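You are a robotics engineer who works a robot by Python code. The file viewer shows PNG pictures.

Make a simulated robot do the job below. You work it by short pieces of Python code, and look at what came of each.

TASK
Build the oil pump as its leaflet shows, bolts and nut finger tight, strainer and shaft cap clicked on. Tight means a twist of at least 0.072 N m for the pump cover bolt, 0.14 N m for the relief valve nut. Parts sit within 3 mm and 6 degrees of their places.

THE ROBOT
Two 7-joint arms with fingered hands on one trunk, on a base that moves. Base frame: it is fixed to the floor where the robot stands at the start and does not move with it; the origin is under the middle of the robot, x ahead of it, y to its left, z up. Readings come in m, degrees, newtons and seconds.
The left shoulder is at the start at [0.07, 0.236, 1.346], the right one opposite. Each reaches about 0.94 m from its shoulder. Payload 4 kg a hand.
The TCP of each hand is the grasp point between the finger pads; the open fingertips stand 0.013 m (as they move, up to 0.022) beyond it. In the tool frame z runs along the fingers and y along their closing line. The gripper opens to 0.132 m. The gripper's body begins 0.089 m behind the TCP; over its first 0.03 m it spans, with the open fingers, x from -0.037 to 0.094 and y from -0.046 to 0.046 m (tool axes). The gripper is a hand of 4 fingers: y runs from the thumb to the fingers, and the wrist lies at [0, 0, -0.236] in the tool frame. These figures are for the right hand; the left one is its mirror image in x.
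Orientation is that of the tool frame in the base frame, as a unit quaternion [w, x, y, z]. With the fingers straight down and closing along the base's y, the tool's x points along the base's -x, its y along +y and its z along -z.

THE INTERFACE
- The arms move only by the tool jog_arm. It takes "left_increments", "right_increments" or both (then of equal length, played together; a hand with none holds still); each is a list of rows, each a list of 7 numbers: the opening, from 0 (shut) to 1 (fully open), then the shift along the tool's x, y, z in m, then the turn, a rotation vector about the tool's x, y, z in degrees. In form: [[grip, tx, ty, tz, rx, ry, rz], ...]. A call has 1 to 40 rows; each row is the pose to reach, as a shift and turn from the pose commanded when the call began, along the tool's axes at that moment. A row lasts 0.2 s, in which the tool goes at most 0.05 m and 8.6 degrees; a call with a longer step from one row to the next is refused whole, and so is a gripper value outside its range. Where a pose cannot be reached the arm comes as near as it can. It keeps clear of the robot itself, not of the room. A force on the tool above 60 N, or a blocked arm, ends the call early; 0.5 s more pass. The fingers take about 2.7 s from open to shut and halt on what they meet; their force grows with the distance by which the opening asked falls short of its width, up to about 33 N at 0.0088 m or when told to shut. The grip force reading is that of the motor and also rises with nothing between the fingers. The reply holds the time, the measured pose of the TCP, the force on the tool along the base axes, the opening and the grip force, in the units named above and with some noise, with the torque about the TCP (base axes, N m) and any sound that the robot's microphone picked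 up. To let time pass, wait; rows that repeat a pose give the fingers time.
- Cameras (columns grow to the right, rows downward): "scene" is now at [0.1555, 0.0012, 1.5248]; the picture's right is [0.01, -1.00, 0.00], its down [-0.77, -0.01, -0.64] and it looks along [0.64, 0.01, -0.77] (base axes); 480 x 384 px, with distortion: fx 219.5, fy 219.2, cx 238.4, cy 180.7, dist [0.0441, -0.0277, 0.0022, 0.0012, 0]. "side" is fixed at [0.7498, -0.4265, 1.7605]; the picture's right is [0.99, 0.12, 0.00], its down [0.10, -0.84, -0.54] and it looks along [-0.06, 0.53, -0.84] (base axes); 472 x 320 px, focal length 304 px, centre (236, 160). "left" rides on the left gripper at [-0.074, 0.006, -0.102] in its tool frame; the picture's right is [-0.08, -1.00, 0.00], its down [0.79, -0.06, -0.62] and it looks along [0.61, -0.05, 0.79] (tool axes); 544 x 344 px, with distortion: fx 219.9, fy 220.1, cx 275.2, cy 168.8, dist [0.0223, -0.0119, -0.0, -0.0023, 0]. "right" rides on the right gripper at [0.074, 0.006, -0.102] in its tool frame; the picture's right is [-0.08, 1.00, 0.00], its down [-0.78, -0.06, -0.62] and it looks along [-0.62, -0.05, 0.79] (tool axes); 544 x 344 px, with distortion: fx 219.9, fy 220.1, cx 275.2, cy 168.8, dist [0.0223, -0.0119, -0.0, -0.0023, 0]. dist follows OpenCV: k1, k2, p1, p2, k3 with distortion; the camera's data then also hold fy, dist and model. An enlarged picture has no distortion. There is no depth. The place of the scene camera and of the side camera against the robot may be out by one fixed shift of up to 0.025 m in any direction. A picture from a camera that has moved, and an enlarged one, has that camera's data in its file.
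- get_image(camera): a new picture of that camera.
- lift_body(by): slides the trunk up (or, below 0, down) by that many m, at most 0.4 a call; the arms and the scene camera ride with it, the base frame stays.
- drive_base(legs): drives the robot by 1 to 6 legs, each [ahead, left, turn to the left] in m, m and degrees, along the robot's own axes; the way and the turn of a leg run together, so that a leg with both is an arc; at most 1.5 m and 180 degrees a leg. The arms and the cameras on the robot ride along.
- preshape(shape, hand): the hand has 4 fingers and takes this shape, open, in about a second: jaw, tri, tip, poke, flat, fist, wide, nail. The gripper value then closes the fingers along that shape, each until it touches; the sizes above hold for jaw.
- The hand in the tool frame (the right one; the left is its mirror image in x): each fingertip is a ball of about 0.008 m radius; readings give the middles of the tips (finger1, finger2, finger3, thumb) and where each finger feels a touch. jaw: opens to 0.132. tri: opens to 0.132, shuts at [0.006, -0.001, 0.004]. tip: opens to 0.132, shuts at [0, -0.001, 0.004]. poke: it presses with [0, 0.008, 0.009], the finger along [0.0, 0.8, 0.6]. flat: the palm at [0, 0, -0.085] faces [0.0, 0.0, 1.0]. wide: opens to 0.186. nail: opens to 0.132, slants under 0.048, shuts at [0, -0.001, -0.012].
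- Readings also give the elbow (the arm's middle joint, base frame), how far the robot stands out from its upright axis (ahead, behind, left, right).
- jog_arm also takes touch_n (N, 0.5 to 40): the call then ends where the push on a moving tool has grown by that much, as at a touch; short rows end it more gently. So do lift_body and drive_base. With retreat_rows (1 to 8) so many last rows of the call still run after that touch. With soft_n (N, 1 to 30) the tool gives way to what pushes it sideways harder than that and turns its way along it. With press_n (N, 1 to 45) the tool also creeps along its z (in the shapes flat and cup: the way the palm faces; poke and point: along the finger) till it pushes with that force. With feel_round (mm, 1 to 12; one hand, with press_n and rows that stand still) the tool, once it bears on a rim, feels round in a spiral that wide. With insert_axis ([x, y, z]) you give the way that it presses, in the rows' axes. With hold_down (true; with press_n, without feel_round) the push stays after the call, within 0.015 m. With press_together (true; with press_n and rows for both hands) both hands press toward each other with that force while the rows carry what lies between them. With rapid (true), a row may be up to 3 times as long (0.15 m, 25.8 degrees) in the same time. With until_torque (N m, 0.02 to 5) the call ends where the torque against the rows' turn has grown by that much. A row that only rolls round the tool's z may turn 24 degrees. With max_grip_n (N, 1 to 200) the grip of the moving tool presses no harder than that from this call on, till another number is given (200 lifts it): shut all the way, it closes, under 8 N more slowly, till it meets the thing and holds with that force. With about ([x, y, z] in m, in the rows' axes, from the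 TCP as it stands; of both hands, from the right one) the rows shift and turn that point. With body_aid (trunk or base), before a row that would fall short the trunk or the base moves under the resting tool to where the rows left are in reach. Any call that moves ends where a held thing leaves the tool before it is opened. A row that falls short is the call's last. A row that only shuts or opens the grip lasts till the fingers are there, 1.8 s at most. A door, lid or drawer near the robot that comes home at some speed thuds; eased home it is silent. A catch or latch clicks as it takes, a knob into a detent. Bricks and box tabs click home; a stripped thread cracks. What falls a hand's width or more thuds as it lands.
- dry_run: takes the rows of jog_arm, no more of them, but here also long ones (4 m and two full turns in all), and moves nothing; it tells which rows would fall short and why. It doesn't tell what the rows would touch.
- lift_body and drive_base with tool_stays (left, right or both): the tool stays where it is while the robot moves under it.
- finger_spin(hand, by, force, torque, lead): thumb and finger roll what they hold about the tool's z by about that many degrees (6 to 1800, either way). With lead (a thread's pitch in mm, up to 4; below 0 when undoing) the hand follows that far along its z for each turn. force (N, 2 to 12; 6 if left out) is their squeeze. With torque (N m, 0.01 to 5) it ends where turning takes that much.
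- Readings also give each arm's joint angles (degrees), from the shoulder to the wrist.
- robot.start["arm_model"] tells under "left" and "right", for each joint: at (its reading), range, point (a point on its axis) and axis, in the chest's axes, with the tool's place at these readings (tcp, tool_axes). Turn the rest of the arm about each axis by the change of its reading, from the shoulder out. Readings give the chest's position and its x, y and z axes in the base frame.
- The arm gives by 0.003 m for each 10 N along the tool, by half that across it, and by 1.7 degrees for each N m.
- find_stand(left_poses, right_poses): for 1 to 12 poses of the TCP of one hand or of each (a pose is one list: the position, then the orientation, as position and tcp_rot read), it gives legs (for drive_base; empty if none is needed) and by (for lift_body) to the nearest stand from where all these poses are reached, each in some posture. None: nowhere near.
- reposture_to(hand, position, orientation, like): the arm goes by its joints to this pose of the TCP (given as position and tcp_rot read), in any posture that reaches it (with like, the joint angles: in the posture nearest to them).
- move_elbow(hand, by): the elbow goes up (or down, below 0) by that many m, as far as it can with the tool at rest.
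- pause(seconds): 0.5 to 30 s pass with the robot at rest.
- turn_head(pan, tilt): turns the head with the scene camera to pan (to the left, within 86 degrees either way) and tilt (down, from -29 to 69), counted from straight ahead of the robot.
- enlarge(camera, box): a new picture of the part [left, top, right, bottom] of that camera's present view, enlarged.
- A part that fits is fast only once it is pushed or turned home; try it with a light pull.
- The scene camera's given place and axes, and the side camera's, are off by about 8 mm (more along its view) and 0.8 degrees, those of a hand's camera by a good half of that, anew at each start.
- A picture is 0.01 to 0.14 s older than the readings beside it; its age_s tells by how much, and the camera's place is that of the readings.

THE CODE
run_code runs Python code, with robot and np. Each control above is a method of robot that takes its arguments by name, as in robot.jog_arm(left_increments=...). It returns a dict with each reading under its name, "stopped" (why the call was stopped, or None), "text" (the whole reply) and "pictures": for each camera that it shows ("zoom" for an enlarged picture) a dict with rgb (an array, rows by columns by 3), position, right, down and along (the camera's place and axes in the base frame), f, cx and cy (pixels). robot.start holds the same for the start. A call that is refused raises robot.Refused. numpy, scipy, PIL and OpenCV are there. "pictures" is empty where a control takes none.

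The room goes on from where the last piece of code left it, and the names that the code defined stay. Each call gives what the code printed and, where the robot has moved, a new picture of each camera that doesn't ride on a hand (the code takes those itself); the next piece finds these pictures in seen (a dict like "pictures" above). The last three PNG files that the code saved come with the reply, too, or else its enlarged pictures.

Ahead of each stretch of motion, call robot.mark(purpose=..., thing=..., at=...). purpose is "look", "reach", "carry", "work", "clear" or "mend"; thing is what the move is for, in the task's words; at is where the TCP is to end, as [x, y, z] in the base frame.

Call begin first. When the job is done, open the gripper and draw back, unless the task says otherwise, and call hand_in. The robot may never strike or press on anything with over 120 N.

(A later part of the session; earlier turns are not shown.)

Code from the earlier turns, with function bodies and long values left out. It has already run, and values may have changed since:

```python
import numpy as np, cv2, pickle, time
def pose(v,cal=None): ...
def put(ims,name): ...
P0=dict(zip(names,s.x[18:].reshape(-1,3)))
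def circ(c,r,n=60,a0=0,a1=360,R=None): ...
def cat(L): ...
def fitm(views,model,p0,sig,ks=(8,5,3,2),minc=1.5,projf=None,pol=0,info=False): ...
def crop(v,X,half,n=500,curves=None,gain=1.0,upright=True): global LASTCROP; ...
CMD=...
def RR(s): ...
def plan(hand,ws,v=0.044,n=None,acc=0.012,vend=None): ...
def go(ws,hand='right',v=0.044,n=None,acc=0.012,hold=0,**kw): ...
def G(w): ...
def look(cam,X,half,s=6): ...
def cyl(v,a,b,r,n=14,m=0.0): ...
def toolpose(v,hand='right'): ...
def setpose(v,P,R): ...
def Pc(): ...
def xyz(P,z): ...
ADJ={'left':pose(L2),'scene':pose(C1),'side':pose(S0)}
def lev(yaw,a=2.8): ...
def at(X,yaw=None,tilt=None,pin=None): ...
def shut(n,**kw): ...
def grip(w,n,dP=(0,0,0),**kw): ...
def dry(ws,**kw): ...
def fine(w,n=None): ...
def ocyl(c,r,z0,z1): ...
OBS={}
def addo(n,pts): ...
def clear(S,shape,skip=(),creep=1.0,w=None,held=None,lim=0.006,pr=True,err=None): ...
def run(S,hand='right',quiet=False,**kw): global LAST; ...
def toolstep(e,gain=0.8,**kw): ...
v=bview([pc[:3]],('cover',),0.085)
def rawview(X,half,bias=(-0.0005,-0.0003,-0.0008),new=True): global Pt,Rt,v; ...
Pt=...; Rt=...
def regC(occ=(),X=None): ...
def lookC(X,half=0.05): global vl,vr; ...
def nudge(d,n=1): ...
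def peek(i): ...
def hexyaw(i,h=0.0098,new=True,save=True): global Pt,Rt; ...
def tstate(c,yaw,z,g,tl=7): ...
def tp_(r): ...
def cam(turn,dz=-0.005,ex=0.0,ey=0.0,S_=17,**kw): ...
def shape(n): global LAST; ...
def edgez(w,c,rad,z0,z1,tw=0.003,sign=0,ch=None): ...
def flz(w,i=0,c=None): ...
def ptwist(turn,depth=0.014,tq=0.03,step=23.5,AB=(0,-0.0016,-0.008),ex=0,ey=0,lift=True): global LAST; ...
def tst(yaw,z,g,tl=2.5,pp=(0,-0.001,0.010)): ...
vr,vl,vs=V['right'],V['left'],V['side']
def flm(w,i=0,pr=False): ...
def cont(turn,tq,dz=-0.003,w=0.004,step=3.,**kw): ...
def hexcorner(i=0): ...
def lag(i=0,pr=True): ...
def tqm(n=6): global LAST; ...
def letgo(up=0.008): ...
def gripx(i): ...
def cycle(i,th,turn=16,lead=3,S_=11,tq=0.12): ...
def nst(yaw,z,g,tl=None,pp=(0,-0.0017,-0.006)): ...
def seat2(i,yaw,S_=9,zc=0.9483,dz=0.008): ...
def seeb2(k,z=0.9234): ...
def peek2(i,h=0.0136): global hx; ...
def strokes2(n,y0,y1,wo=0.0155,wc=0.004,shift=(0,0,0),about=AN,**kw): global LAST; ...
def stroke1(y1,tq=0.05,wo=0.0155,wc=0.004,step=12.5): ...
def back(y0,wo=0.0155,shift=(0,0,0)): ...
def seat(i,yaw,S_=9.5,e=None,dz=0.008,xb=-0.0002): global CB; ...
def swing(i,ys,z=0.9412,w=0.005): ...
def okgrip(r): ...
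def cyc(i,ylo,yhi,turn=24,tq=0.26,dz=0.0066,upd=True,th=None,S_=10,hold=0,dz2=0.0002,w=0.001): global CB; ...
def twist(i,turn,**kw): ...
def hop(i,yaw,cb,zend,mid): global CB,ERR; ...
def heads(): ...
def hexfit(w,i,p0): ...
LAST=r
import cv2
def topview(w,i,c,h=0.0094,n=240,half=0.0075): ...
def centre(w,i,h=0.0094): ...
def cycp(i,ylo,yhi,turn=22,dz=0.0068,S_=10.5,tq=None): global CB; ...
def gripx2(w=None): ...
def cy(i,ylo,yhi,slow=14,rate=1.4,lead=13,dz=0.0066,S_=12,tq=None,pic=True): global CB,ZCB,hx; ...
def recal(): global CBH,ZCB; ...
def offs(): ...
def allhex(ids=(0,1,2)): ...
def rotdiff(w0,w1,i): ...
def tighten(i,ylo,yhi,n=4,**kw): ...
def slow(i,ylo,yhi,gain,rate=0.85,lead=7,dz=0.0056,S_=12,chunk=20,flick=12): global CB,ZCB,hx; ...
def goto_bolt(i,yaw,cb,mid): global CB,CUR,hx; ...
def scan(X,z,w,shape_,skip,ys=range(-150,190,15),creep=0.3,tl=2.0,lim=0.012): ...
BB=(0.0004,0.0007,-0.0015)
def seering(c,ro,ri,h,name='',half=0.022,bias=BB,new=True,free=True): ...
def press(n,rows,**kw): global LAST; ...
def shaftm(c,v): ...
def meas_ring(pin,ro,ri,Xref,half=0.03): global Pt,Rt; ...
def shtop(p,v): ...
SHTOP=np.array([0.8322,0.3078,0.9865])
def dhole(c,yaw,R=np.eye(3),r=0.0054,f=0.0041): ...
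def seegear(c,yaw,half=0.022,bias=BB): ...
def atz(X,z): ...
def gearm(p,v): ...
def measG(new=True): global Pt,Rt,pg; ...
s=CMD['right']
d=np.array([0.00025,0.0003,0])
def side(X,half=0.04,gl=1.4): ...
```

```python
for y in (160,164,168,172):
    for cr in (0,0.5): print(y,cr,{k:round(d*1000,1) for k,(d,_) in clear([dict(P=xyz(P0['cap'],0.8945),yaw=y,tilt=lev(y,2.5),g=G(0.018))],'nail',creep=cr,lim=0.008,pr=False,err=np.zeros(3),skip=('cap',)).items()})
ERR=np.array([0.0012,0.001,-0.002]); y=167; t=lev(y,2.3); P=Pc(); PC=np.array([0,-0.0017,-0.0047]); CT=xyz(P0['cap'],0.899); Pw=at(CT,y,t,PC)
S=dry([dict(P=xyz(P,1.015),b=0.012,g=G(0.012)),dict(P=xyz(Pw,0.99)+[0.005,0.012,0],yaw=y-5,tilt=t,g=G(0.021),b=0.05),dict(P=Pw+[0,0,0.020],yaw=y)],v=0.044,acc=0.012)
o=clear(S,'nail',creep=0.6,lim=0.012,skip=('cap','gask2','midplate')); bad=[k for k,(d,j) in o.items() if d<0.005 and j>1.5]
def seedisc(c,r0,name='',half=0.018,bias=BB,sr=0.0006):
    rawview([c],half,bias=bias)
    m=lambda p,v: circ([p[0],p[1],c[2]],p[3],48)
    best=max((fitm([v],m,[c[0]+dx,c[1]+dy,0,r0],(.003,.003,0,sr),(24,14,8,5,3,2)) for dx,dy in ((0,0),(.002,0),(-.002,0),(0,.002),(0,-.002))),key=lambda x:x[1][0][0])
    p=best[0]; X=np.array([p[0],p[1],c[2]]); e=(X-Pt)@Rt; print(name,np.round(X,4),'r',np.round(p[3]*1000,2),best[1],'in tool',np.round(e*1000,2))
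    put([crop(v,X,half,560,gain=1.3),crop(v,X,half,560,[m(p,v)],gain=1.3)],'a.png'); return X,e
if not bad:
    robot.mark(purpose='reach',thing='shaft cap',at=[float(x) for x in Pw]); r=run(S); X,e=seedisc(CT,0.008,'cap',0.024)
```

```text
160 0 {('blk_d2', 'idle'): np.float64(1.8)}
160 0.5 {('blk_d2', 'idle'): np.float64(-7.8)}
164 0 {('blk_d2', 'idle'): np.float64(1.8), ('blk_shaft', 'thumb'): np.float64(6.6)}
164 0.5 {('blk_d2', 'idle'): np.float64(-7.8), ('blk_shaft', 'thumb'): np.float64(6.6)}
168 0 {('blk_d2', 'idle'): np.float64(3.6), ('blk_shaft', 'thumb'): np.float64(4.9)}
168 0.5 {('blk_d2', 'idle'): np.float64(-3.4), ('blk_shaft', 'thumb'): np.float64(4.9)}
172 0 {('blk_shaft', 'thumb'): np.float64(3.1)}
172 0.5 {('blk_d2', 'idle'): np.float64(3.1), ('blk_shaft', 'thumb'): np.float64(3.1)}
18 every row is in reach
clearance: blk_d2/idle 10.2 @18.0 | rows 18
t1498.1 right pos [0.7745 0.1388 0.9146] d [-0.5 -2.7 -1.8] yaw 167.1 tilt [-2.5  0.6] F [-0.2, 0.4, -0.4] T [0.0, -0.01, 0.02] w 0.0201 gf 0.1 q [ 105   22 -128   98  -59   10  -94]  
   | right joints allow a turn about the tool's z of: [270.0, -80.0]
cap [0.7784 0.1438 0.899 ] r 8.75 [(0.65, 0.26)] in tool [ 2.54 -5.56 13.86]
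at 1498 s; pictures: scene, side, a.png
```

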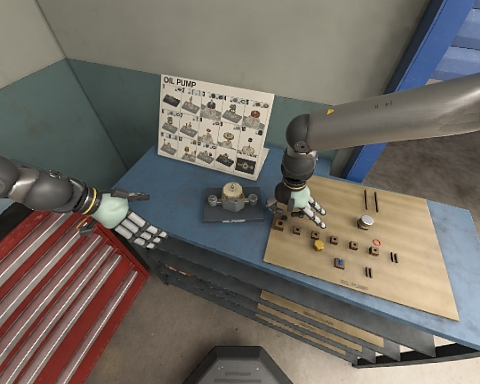

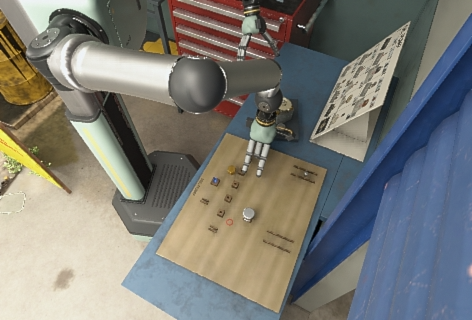

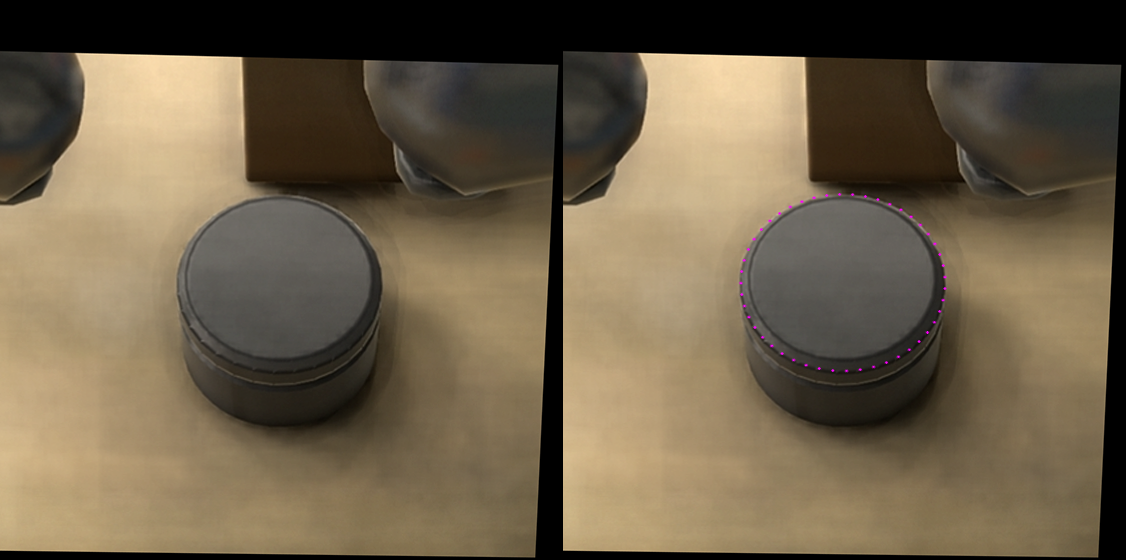

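```python
e=e+[-0.0005,0,0]; s=CMD['right']; Xc=s['P']+RR(s)@e; y=171; t=lev(y,2.3); Pw=Xc-RR(dict(yaw=y,tilt=t))@PC+RR(s)@np.array([-0.0003,0.0006,0])
r=go([dict(P=Pw+[0,0,0.011],yaw=y,tilt=t,g=G(0.021),b=0.004),dict(P=Pw)],v=0.007,acc=0.003,touch_n=3); X,e=seedisc(xyz(X,0.898),0.00875,'cap',0.02,sr=0.0002)
```

```text
t1499.5 right pos [0.7778 0.1418 0.8969] d [ 0.4 -1.8 -0.8] yaw 171.1 tilt [-2.5  0.3] F [-0.5, 0.2, -0.7] T [0.01, -0.01, 0.01] w 0.0201 gf 0.1 q [ 103   21 -129   96  -57    9  -98]  
   | right joints allow a turn about the tool's z of: [280.0, -80.0]
cap [0.7763 0.146  0.898 ] r 8.22 [(0.48, 0.56)] in tool [-2.38 -3.06 -2.74]
at 1500 s; pictures: scene, side, a.png
```

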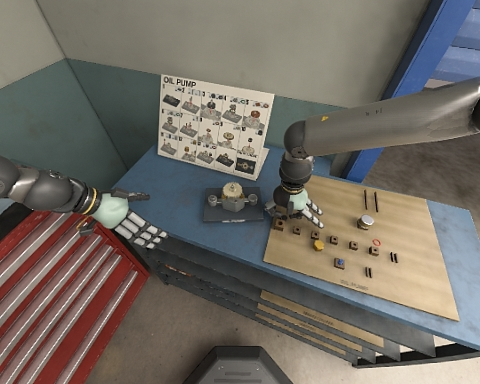

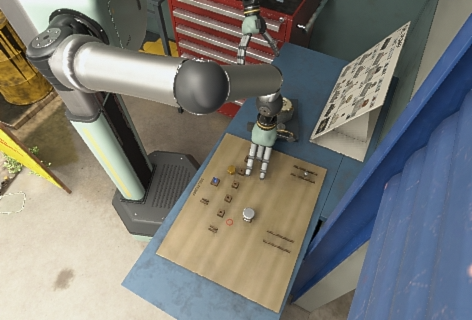

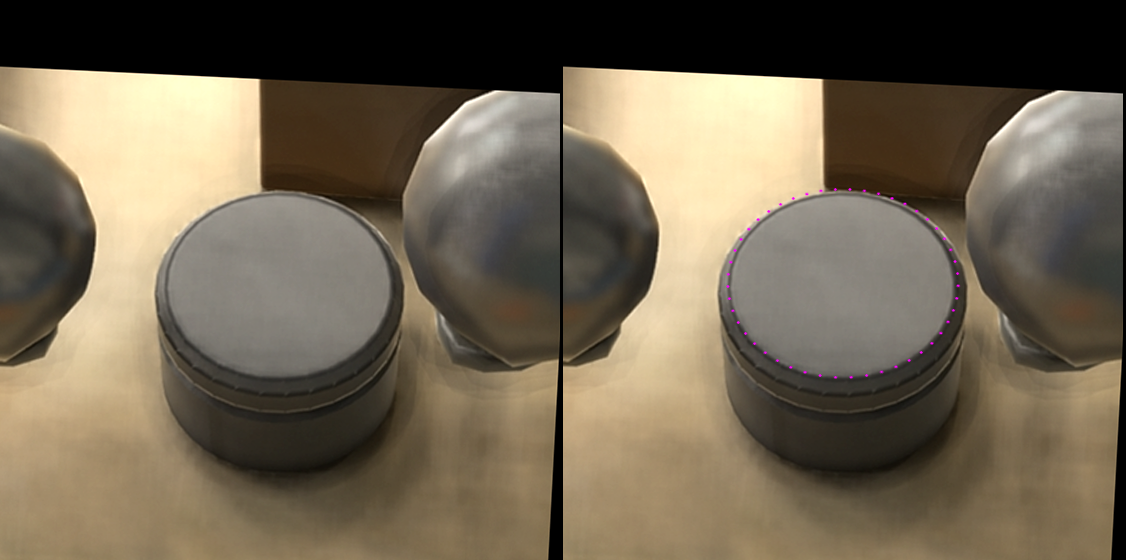

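```python
r=nudge(RR(CMD['right'])@np.array([-0.0012,-0.0010,0.0010]),2); X,e=seedisc(xyz(X,0.899),0.0080,'cap',0.02,sr=0.0001)
if abs(e[0])<0.0011 and abs(e[1]+0.0017)<0.0015 and -0.0062<e[2]<-0.0038:
    r=shut(5); s=CMD['right']; r=run([dict(s,P=s['P']+[0,0,z]) for z in (0.003,0.010,0.020)]); tp_(r)
    X=np.array(r['right_position'])+BB+RR(CMD['right'])@np.array([0,-0.0022,e[2]]); X,e=seedisc(X,0.008,'cap',0.02,sr=0.0001)
```

```text
cap [0.7771 0.1454 0.899 ] r 7.99 [(0.58, 0.28)] in tool [-0.16 -1.17 -5.36]
t1501.7 right pos [0.7766 0.1435 0.8954] d [0. 0. 0.] yaw 171.1 tilt [-2.5  0.3] F [-0.7, 0.4, 0.5] T [-0.01, 0.04, 0.0] w 0.0006 gf 0.1 q [ 103   21 -129   96  -57    9  -98] STOP: stopped in row 1 (right hand): the held thing left the tool; the commanded pose is now the measured one
   | left_mean force: [0.12, 0.19, -0.17]
   | right_mean force: [-0.04, -0.24, 0.38]
   | right_touch: [-, [0.0004, 0.0046, -0.0054], -, [0.0, -0.0059, -0.0051]]
   | right joints allow a turn about the tool's z of: [280.0, -80.0]
   | stopped in row 1 (right hand): the held thing left the tool; the commanded pose is now the measured one
[[  0.2   5.6 -11.1]
 [  0.5 -10.6 -13.1]]
t1502.8 right pos [0.7782 0.143  0.9178] d [ 1.6 -0.5  2.4] yaw 171.2 tilt [-2.4  0.3] F [-0.7, -0.7, 0.7] T [-0.03, -0.06, -0.03] w 0.0 gf 5.1 q [ 105   21 -128   97  -59   10  -98]  
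   | right joints allow a turn about the tool's z of: [280.0, -80.0]
[[-0.3, 3.6, -11.0], [-0.7, -9.3, -13.1]]
cap [0.7789 0.1507 0.9216] r 8.0 [(0.19, 0.48)] in tool [-0.81 -6.73 -5.55]
at 1503 s; pictures: scene, side, a.png
```

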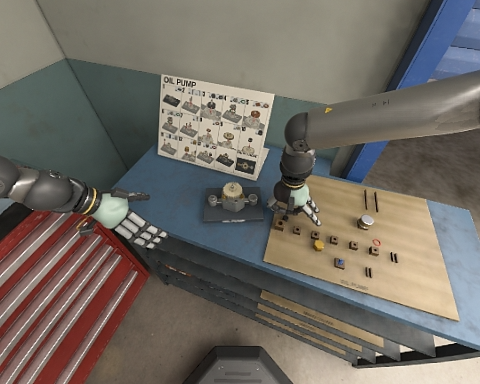

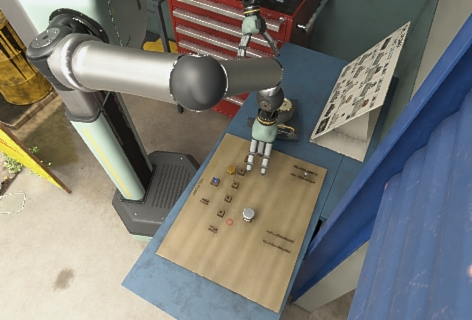

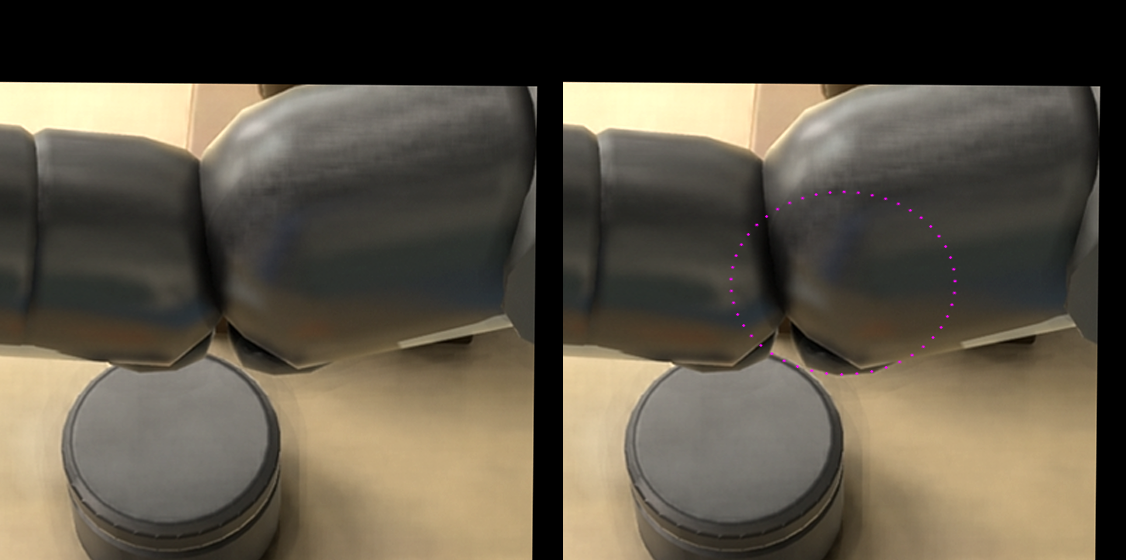

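```python
X,e=seedisc(xyz(P0['cap'],0.899),0.0080,'cap',0.03,sr=0.0001); print(np.array(LAST['right_fingertips'])*1000)
for y in (168,171,174,177):
    for cr in (0,0.5): print(y,cr,{k:round(d*1000,1) for k,(d,_) in clear([dict(P=xyz(P0['cap'],0.8858),yaw=y,tilt=lev(y,3.3),g=G(0.023))],'nail',creep=cr,lim=0.008,pr=False,err=np.zeros(3),skip=('cap',)).items()})
```

```text
cap [0.776  0.1421 0.899 ] r 8.06 [(0.6, 0.24)] in tool [-2.29  1.28 17.37]
[[ 23.2  89.4  -1.7]
 [ -0.3   3.6 -11. ]
 [-23.5  92.5  -3.5]
 [ -0.7  -9.3 -13.1]]
168 0 {('blk_d2', 'idle'): np.float64(-1.7), ('blk_shaft', 'thumb'): np.float64(5.3)}
168 0.5 {('blk_d2', 'idle'): np.float64(-4.3), ('blk_shaft', 'thumb'): np.float64(5.3)}
171 0 {('blk_d2', 'idle'): np.float64(3.3), ('blk_shaft', 'thumb'): np.float64(3.9)}
171 0.5 {('blk_d2', 'idle'): np.float64(0.3), ('blk_shaft', 'thumb'): np.float64(3.9)}
174 0 {('blk_shaft', 'thumb'): np.float64(2.4)}
174 0.5 {('blk_d2', 'idle'): np.float64(4.6), ('blk_shaft', 'thumb'): np.float64(2.4)}
177 0 {('blk_shaft', 'thumb'): np.float64(1.0)}
177 0.5 {('blk_shaft', 'thumb'): np.float64(1.0)}
at 1503 s; pictures: a.png
```

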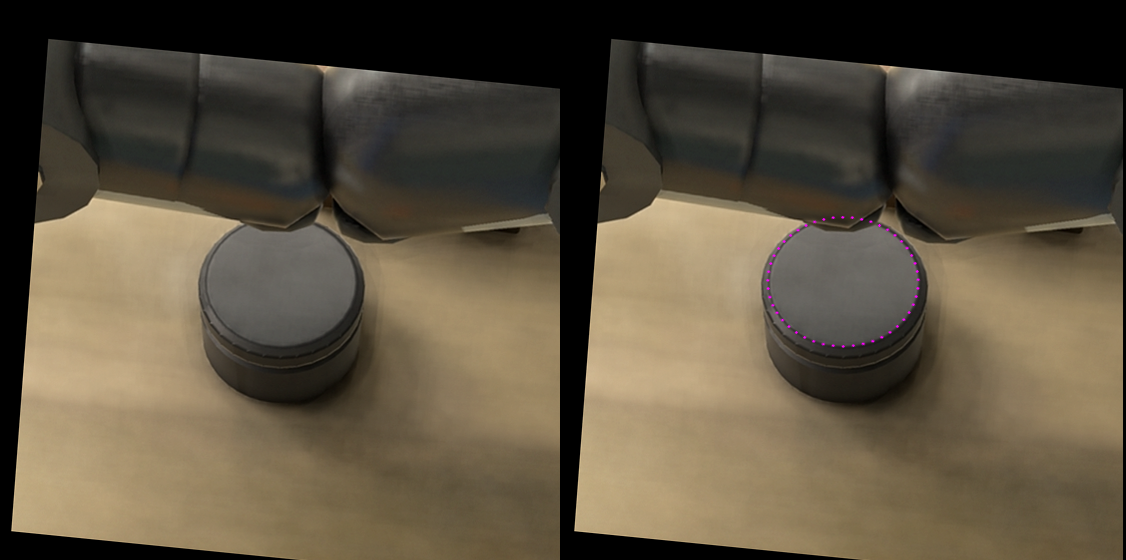

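```python
robot.mark(purpose='mend',thing='shaft cap',at=[0.776,0.143,0.886])
PC=np.array([0,-0.0012,-0.0130]); s=CMD['right']; Xc=s['P']+RR(s)@e; y=172; t=lev(y,3.2); Pw=Xc-RR(dict(yaw=y,tilt=t))@PC
r=run([dict(s,g=G(0.025))]+plan('right',[dict(P=Pw+[0,0,0.02],yaw=y,tilt=t,g=G(0.025),b=0.004),dict(P=Pw+[0,0,0.010])],v=0.008,acc=0.003)[0:],quiet=True) if False else None
S=[dict(s,g=G(0.025))]+[dict(w,g=G(0.025)) for w in plan('right',[dict(P=Pw+[0,0,0.02],yaw=y,tilt=t,b=0.004),dict(P=Pw+[0,0,0.009])],v=0.008,acc=0.003)]
r=run(S,quiet=True); X,e=seedisc(X,0.0080,'cap',0.02,sr=0.0001)
r=toolstep(e-PC,gain=0.75,touch_n=3); print(r['stopped'],r['right_ft_force']); X,e=seedisc(X,0.0080,'cap',0.02,sr=0.0001)
```

```text
cap [0.7759 0.1419 0.899 ] r 8.05 [(0.69, 0.34)] in tool [ 1.64 -2.34 -5.54]
None [0.7, -0.3, -0.5]
cap [0.7764 0.1414 0.899 ] r 7.99 [(0.69, 0.21)] in tool [  1.26   0.06 -13.92]
at 1507 s; pictures: scene, side, a.png
```

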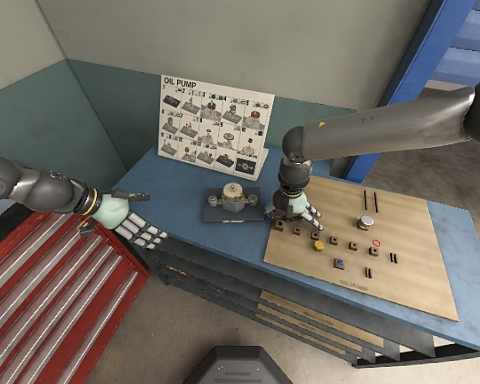

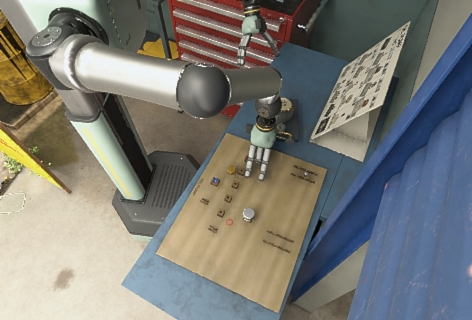

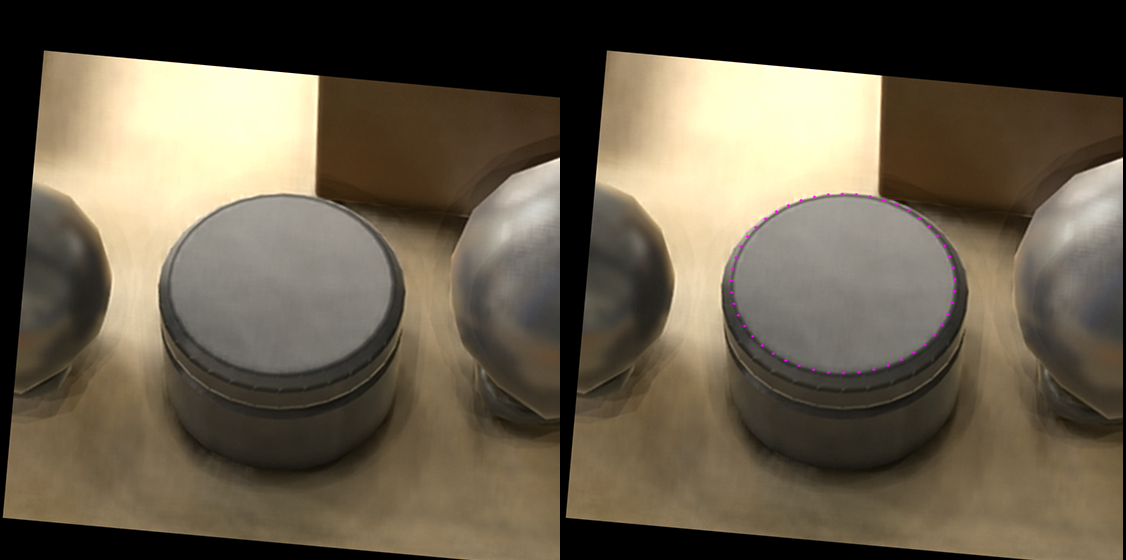

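```python
r=nudge(RR(CMD['right'])@np.array([0.0008,0.0004,0.0]),1); X,e=seedisc(X,0.0080,'cap',0.02,sr=0.0001)
if abs(e[0])<0.0011:
    r=grip(0.0135,3.5); X,e=seedisc(X,0.0080,'cap',0.02,sr=0.0001)
```

```text
cap [0.7755 0.1413 0.899 ] r 8.02 [(0.62, 0.18)] in tool [ -0.25  -0.99 -13.38]
t1508.3 right pos [0.7751 0.1388 0.8873] d [-0.7 -0.9  0.6] yaw 172.0 tilt [-2.9  0.6] F [-0.6, -0.4, 0.3] T [0.02, 0.01, 0.0] w 0.015 gf 2.5 q [ 101   21 -128   95  -58    7 -100]  
   | left_mean force: [-0.07, 0.12, -0.04]
   | right_mean force: [-0.11, 0.13, 0.03]
   | right_touch: [-, [-0.0014, 0.0082, -0.011], -, [-0.0008, -0.0099, -0.0121]]
   | right joints allow a turn about the tool's z of: [280.0, -80.0]
[[ 23.2  97.5  -7.5]
 [ -0.1  14.  -10.9]
 [-22.4  95.8  -5.7]
 [  0.3 -17.7 -13.1]]
cap [0.775 0.142 0.899] r 8.04 [(0.56, 0.35)] in tool [ -0.85  -1.69 -13.31]
at 1508 s; pictures: scene, side, a.png
```

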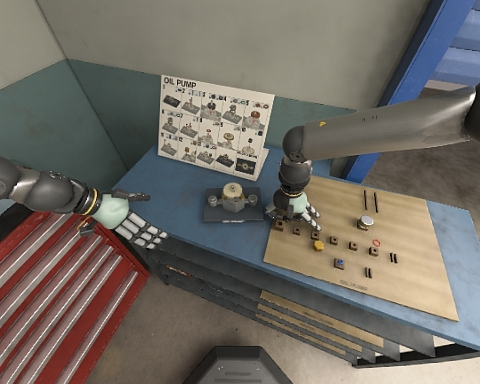

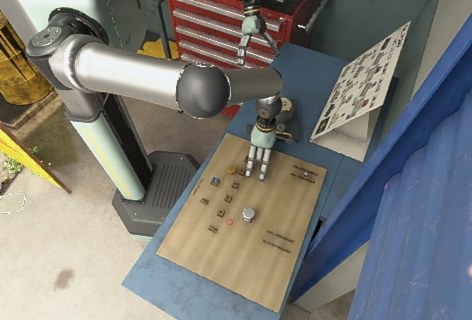

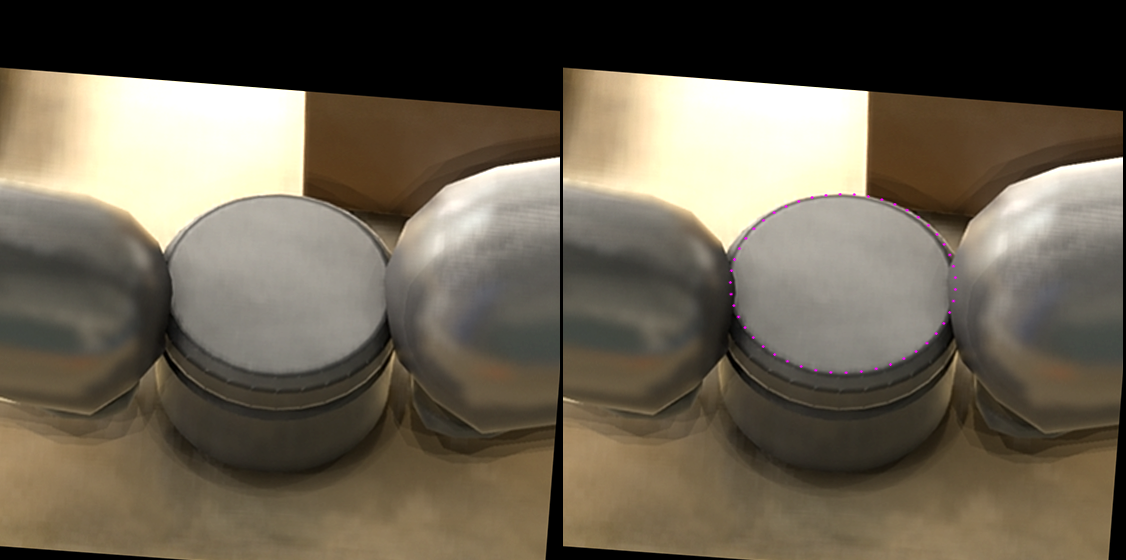

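```python
robot.mark(purpose='carry',thing='shaft cap',at=[float(SHTOP[0]),float(SHTOP[1]),0.978])
s=CMD['right']; r=run([dict(s,P=s['P']+[0,0,z]) for z in (0.003,0.011,0.025)]); tp_(r)
X=np.array(r['right_position'])+BB+RR(CMD['right'])@np.array([-0.0008,-0.0017,-0.0133]); X,e=seedisc(X,0.008,'cap',0.02,sr=0.0003)
```

```text
t1509.5 right pos [0.7749 0.1397 0.9153] d [-0.9  0.   3.6] yaw 172.0 tilt [-3.   0.4] F [-0.1, 0.2, 0.0] T [-0.01, 0.02, -0.01] w 0.014 gf 3.0 q [ 104   22 -127   97  -60    9  -99]  
   | right_touch: [-, [-0.0014, 0.0077, -0.011], -, [-0.001, -0.009, -0.0121]]
   | right joints allow a turn about the tool's z of: [280.0, -80.0]
[[-0.1, 14.0, -10.9], [0.3, -17.7, -13.1]]
cap [0.7749 0.1424 0.927 ] r 8.01 [(0.5, 0.27)] in tool [ -0.71  -1.2  -13.27]
at 1510 s; pictures: scene, side, a.png
```

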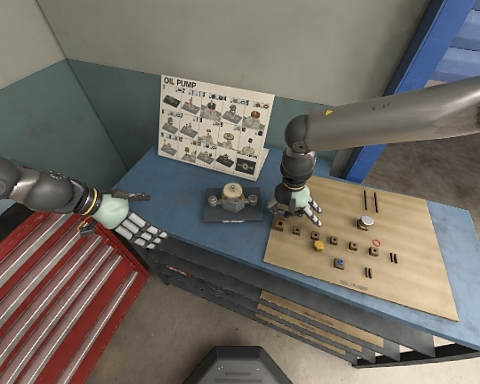

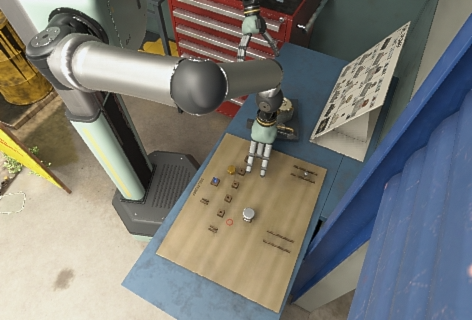

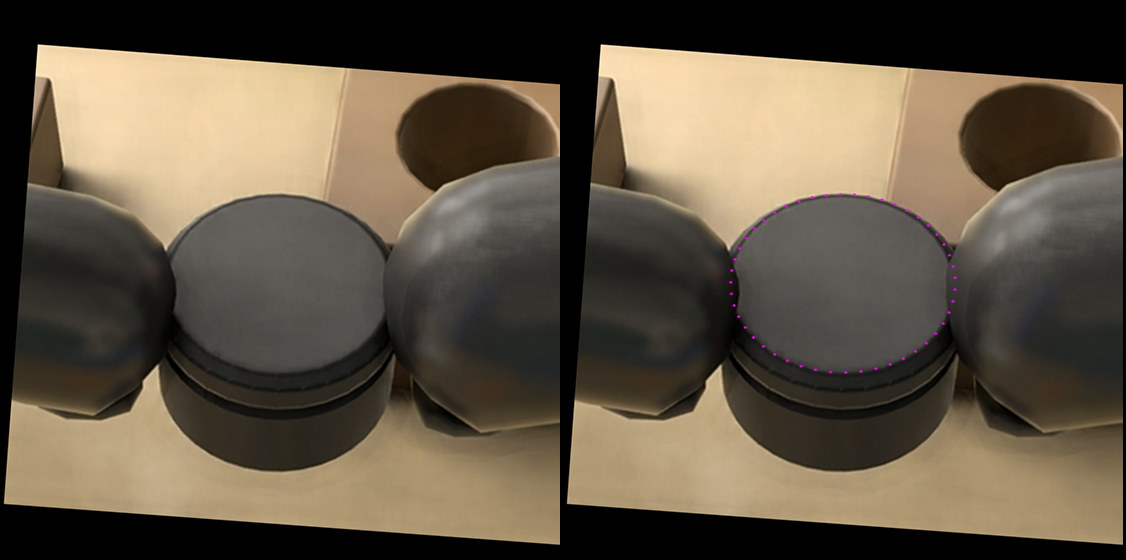

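```python
del OBS['cap']; PC=e.copy(); CH=0.0118; y=122; t=lev(y,3.2); ERR=np.array([0.0005,0.0005,-0.001]); P=Pc(); Pg=at(SHTOP+[0,0,CH+0.006],y,t,PC)
hp=circ(PC+[0,0,CH],0.0088,16)[0]
S=dry([dict(P=xyz(P,1.0)+[0.003,0.01,0],b=0.05),dict(P=xyz(Pg,1.025),yaw=y,tilt=t,b=0.02),dict(P=Pg)],v=0.038,acc=0.008)
o=clear(S,'nail',creep=1,w=0.014,held=hp,lim=0.012,skip=('gask2','midplate')); bad=[k for k,(d,j) in o.items() if d<0.004 and j>1.5]
def rel(pin,ref,held,Xref,half=0.025,new=True,lref=None):
    """place of the held thing: the right camera sees the fixed part (ref), the left one the held part"""
    global Pt,Rt,ERR
    if new:
        lookC(Xref,0.04)
        for w in (vr,vl): w['adj']=np.zeros(6)
        vr['adj'][:3]=np.array(LAST['right_position'])+[0.0006,0.0008,-0.0016]-toolpose(vr)[0]; setpose(vl,*LADJ) if False else None; vl['adj']=LADJ.copy()
    Pt,Rt=toolpose(vr); c0=Pt+Rt@pin
    q=fitm([vl],lambda p,v:(lambda M:(M[0]+p,M[1]))((lref or ref)(v)),[0,0,0],(.0006,.0006,.0006),ks=(12,6,4,3,2)); dl=q[0]
    def m(p,v):
        if v['cam']=='right': X,T=ref(v); return X-(np.array(p)-c0),T
        X,T=held(np.array(p),v); return X+dl,T
    best=max((fitm([vr,vl],m,c0+np.array(d)*0.001,(.003,.003,.003),ks=(24,14,8,5,3,2)) for d in ((0,0,0),(1.5,0,0),(-1.5,0,0),(0,1.5,0),(0,-1.5,0),(0,0,1.5),(0,0,-1.5))),key=lambda x:x[1][0][0]+x[1][1][0])
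    c=np.array(best[0]); ERR=c-Rt@pin-CMD['right']['P']; print('left ref',np.round(np.array(dl)*1000,2),q[1],'fit',best[1],'held',np.round(c,4))
    Ml=(lref or ref)(vl); put([crop(vr,Xref-(c-c0),half,650,[m(c,vr)],gain=1.15),crop(vl,Xref,half,650,[m(c,vl),(Ml[0]+dl,Ml[1])],gain=1.5)],'a.png'); return c
LADJ=np.array(vl['adj']).copy(); print(LADJ)
def azim(v,c): P,_=pose(v); return np.degrees(np.arctan2(P[1]-c[1],P[0]-c[0]))
def hubref(v):
    a=azim(v,SHTOP); h=xyz(SHTOP,0.9773)
    if v['cam']=='right': return cat([circ(h,0.011,36,a-95,a+95),circ(xyz(SHTOP,0.9685),0.011,24,a-65,a+65),cyl(v,xyz(SHTOP,0.9695),xyz(SHTOP,0.9765),0.011,6)])
    return cat([cyl(v,xyz(SHTOP,0.9695),xyz(SHTOP,0.9765),0.011,8),cyl(v,xyz(SHTOP,0.9782),xyz(SHTOP,0.9835),0.005,8),circ(h,0.011,20,a-60,a+60)])
def capheld(c,v):
    a=azim(v,c); return cat([cyl(v,c-[0,0,CH-0.0005],c-[0,0,0.0075],0.00875,8),circ(c,0.0078,14,a+130,a+230),circ(c-[0,0,CH],0.0086,14,a-55,a+55)])
if not bad:
    r=run(S); lookC(SHTOP*[1,1,0]+[0,0,0.965],0.055); regC(); LADJ=np.array(vl['adj']).copy(); print(LADJ)
    c=rel(PC,hubref,capheld,SHTOP); print('bottom - shaft top',np.round((c-[0,0,CH]-SHTOP)*1000,2))
```

```text
14 every row is in reach
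clearance: shaft/held 5.9 @14.0, blk_d2/idle 6.5 @0.2, shaft/thumb 8.5 @14.0, blk_shaft/held 10.3 @0.2, shaft/finger 10.7 @14.0, blk_shaft/thumb 11.5 @0.2 | rows 14
[-0.0013  0.0013 -0.0006  0.0028  0.0068  0.0019]
t1512.8 right pos [0.8305 0.3067 0.9932] d [0.1 1.  1.1] yaw 122.1 tilt [-1.6  2.8] F [0.5, -0.4, -1.5] T [0.0, 0.02, 0.0] w 0.0139 gf 2.1 q [ 106   -4 -121   67  -68   29  -51]  
   | right_touch: [-, [-0.0015, 0.0083, -0.0112], -, [-0.0002, -0.0103, -0.012]]
   | right joints allow a turn about the tool's z of: [230.0, -140.0]
reg [(0.19, 0.55)] [(0.47, 0.32)] ERR [ 0.9  1.8 -0.1] vs reading [ 0.8  0.7 -1.1]
[-0.0008  0.0013 -0.0001  0.0029  0.0071  0.0018]
left ref [0.14 0.03 0.38] [(0.54, 0.32)] fit [(0.6, 0.47), (0.5, 0.48)] held [0.8317 0.3098 1.003 ]
bottom - shaft top [-0.54  2.01  4.74]
at 1513 s; pictures: scene, side, a.png
```

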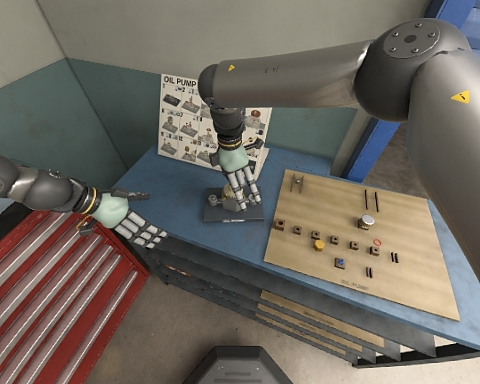

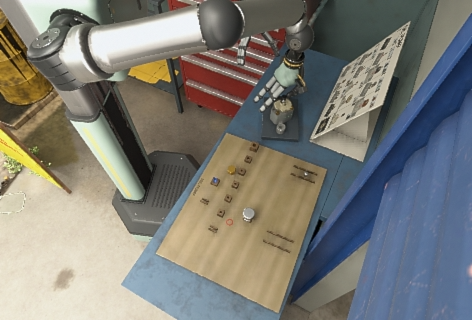

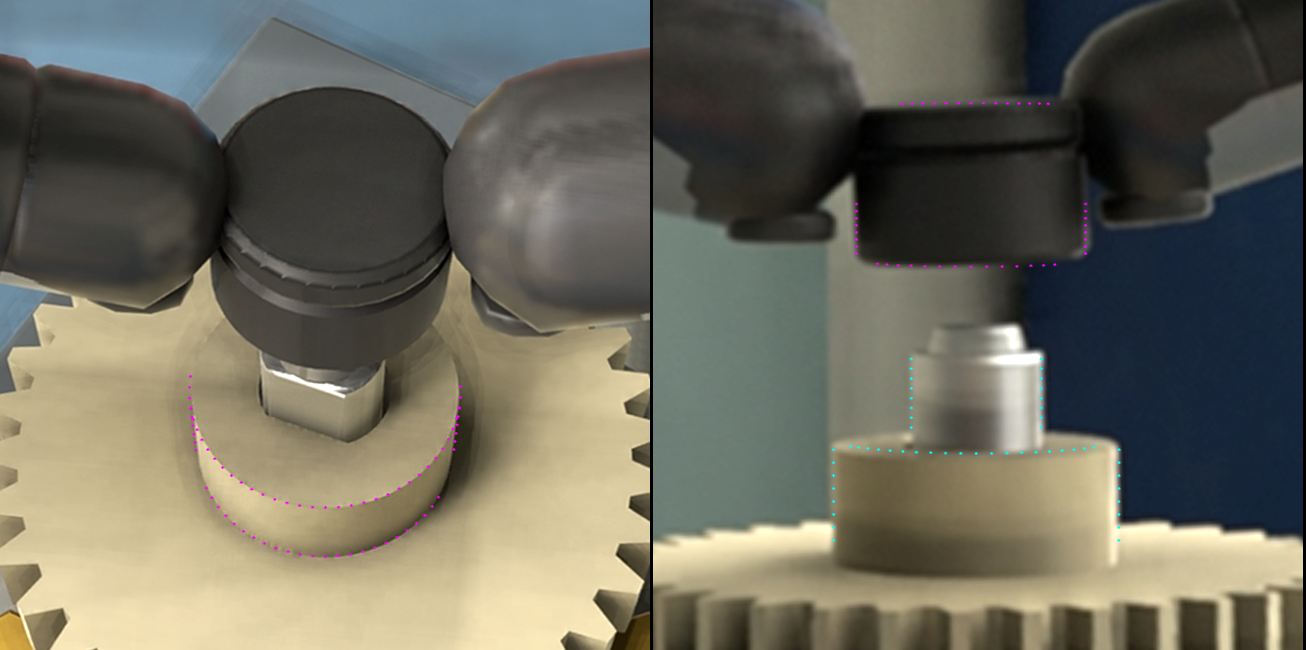

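```python
s=CMD['right']; t=lev(122,1.2); b=PC+[0,0,CH]; Pn=s['P']+RR(s)@b-RR(dict(yaw=122,tilt=t))@b+[0.0004,-0.0015,-0.003]
r=fine(dict(P=Pn,tilt=t),n=3); c=rel(PC,hubref,capheld,SHTOP); print('bottom - shaft top',np.round((c-[0,0,CH]-SHTOP)*1000,2))
```

```text
left ref [0.11 0.02 0.41] [(0.52, 0.48)] fit [(0.71, 0.34), (0.45, 0.36)] held [0.8321 0.3077 1.0001]
bottom - shaft top [-0.14 -0.1   1.8 ]
at 1514 s; pictures: scene, side, a.png
```

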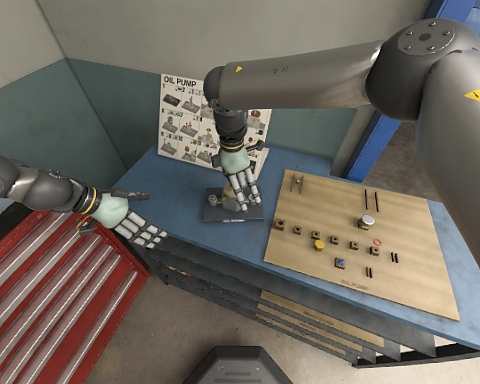

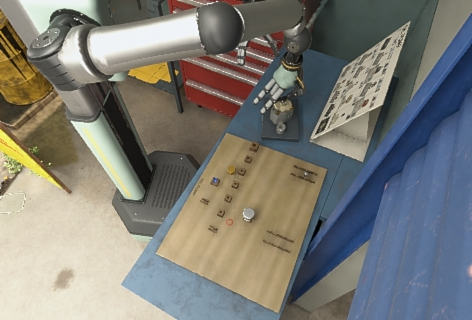

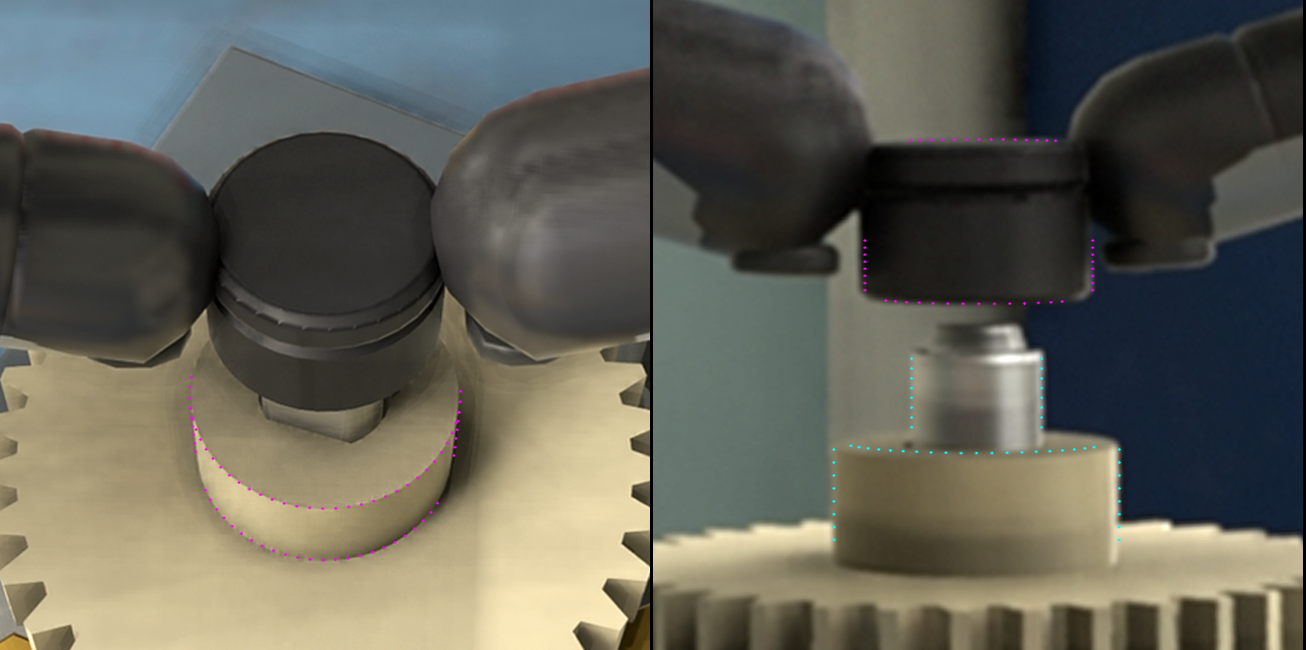

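```python
s=CMD['right']; r=run([dict(s,P=s['P']+[0.0001,0,-z]) for z in (0.001,0.003,0.0055,0.008,0.0105)],touch_n=2.0); side(SHTOP-[0,0,0.0],0.022,1.6)
```

```text
t1515.5 right pos [0.8306 0.3041 0.9857] d [-0.4 -0.1 -0. ] yaw 122.1 tilt [-0.5  1.3] F [-0.1, 0.4, 0.9] T [0.01, -0.03, 0.03] w 0.0134 gf 0.9 q [ 106   -2 -120   70  -66   26  -49] STOP: stopped in row 5 (right hand): the force on the tool changed by as much as was asked; the commanded pose now lies on the row's line, as far along as the tool got
   | right_touch: [-, [-0.0011, 0.0069, -0.007], -, [-0.0016, -0.0104, -0.0077]]
   | right joints allow a turn about the tool's z of: [230.0, -140.0]
   | stopped in row 5 (right hand): the force on the tool changed by as much as was asked; the commanded pose now lies on the row's line, as far along as the tool got
at 1515 s; pictures: scene, side, a.png
```

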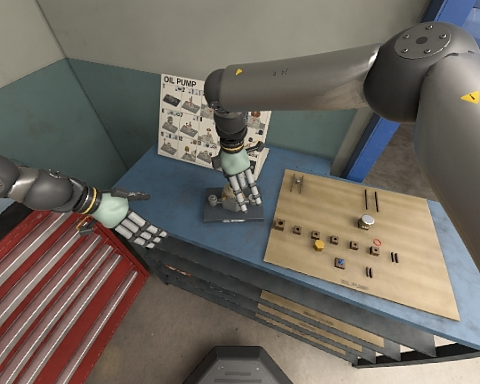

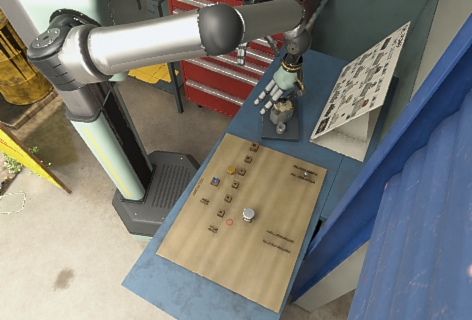

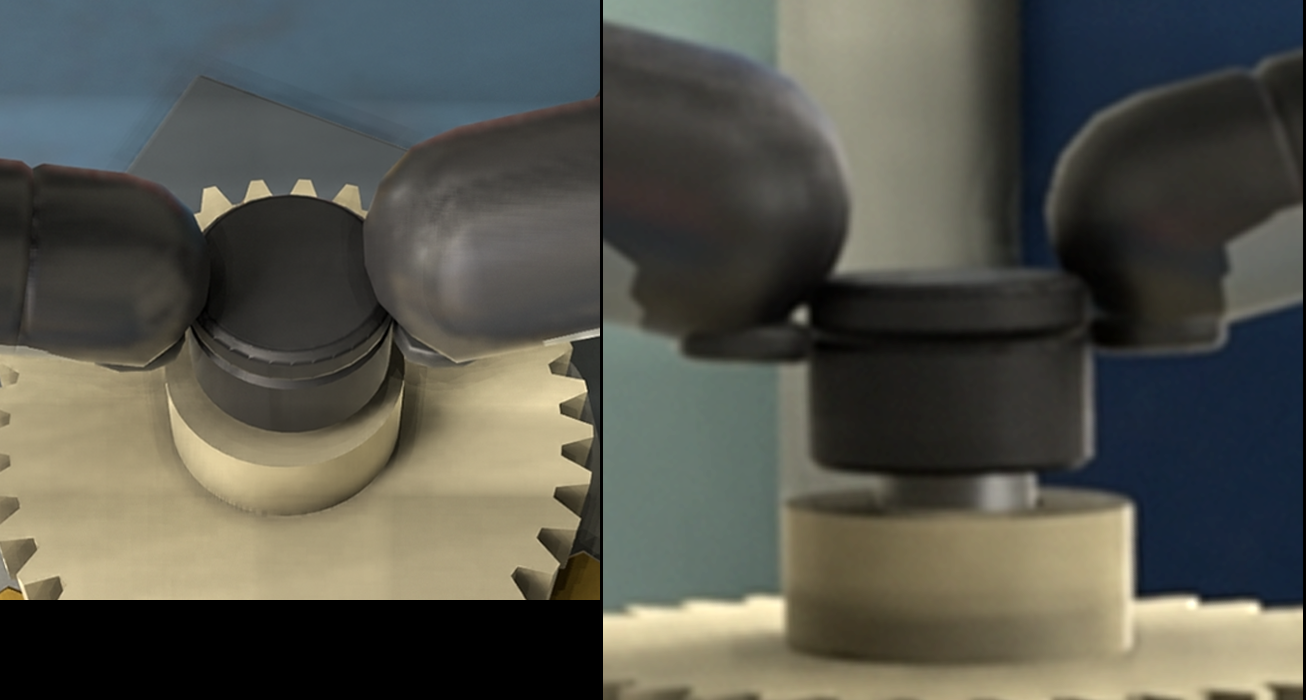

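```python
robot.mark(purpose='work',thing='shaft cap',at=[float(SHTOP[0]),float(SHTOP[1]),0.987])
s=CMD['right']; S=[dict(s,P=s['P']+[0,0,0.004],g=G(0.016)),dict(s,P=s['P']+[0,0,0.008],g=G(0.014)),dict(s,P=s['P']+[0,0,0.008],g=0.)]
r=run(S,max_grip_n=4,quiet=True); s=CMD['right']
r=run([dict(s,P=s['P']+[0,0,-z]) for z in (0.002,0.004,0.006,0.008,0.010,0.012)],touch_n=12); print(r['text'][-400:]); side(SHTOP-[0,0,0.0],0.022,1.6)
```

```text
t1519.4 right pos [0.8323 0.3033 0.9886] d [ 1.3 -0.9 -0. ] yaw 121.9 tilt [-0.2  1. ] F [1.4, -0.2, 3.5] T [-0.01, -0.03, 0.01] w 0.0 gf 4.3 q [ 106   -1 -120   70  -67   25  -49] STOP: stopped in row 6 (right hand): the force on the tool changed by as much as was asked; the commanded pose now lies on the row's line, as far along as the tool got
   | right joints allow a turn about the tool's z of: [230.0, -140.0]
   | heard: snap
   | stopped in row 6 (right hand): the force on the tool changed by as much as was asked; the commanded pose now lies on the row's line, as far along as the tool got
 y, heading: [0.2479, 0.288, 0.0]
stands out: [0.65, 0.288, 0.642, 0.301]
chest position: [0.249, 0.2924, 1.3077]
chest axes: [[1.0, 0.0011, -0.0033], [-0.0011, 1.0, -0.0017], [0.0033, 0.0017, 1.0]]
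head pan, tilt: [0.6, 50.0]
heard: snap
stopped in row 6 (right hand): the force on the tool changed by as much as was asked; the commanded pose now lies on the row's line, as far along as the tool got
at 1519 s; pictures: scene, side, a.png
```

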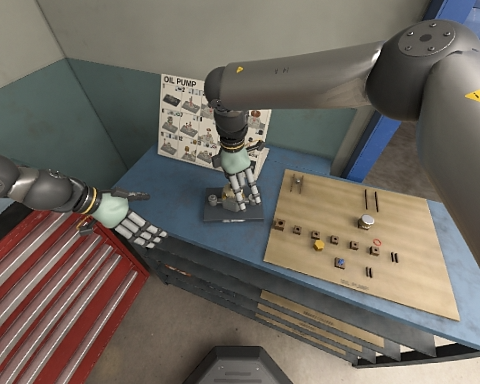

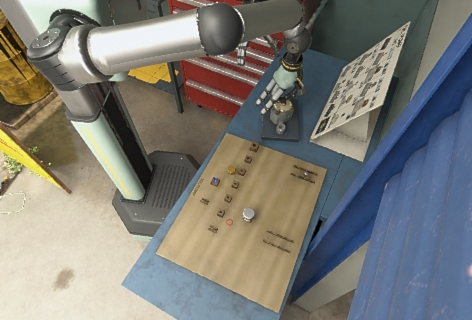

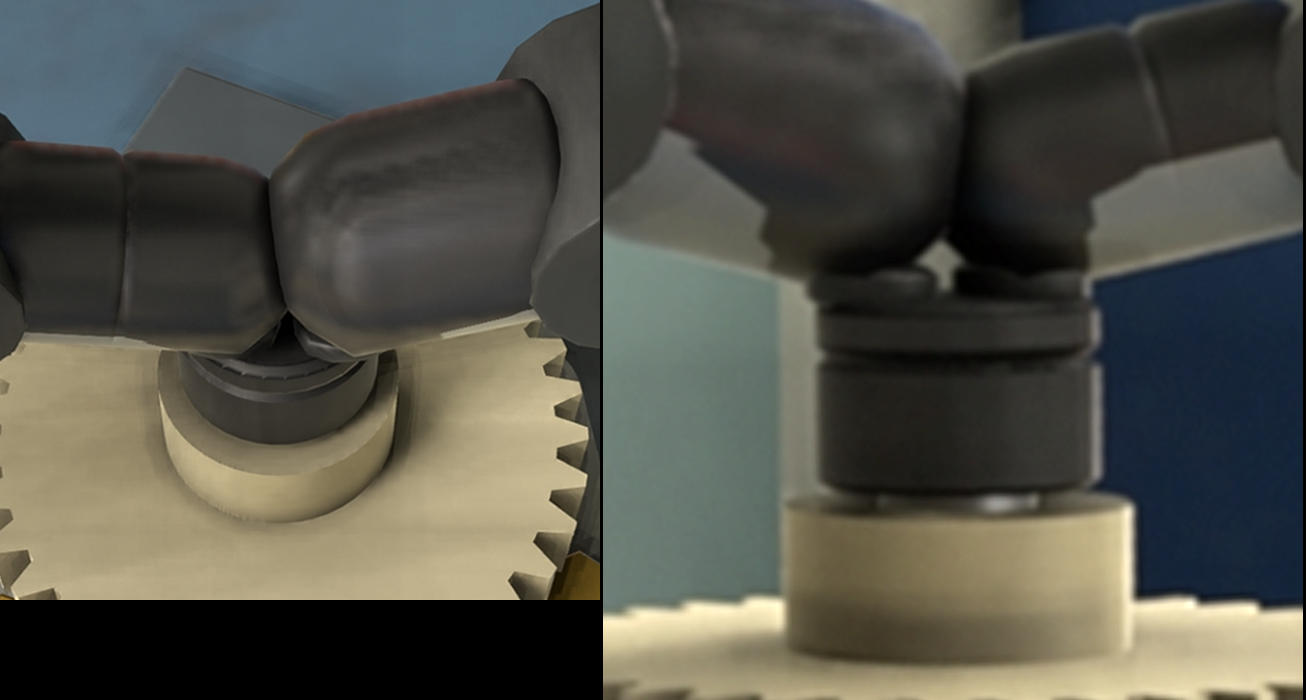

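```python
addo('capP',ocyl(SHTOP,0.009,0.977,0.9905))
w1=look('side',[0.926,0.072,0.895],0.06,s=6); w2=look('scene',[0.926,0.072,0.895],0.06,s=6)
for w in (w1,w2):
    try: setpose(w,*ADJ[w['cam']])
    except Exception as ex: print(ex)
put([crop(w,np.array([0.926,0.072,0.895]),0.05,520,gain=1.1) for w in (w1,w2)],'a.png')
r_=robot.enlarge(camera='scene',box=[160,125,275,190]); put([cv2.resize(r_['pictures']['zoom']['rgb'],None,fx=2,fy=2,interpolation=cv2.INTER_CUBIC)],'b.png')
import os; print([f for f in os.listdir('.') if f.endswith('.png') and 'zoom' not in f][:40])
```

```text
['a.png', 'c.png', 'b.png']
at 1519 s; pictures: a.png, b.png
```

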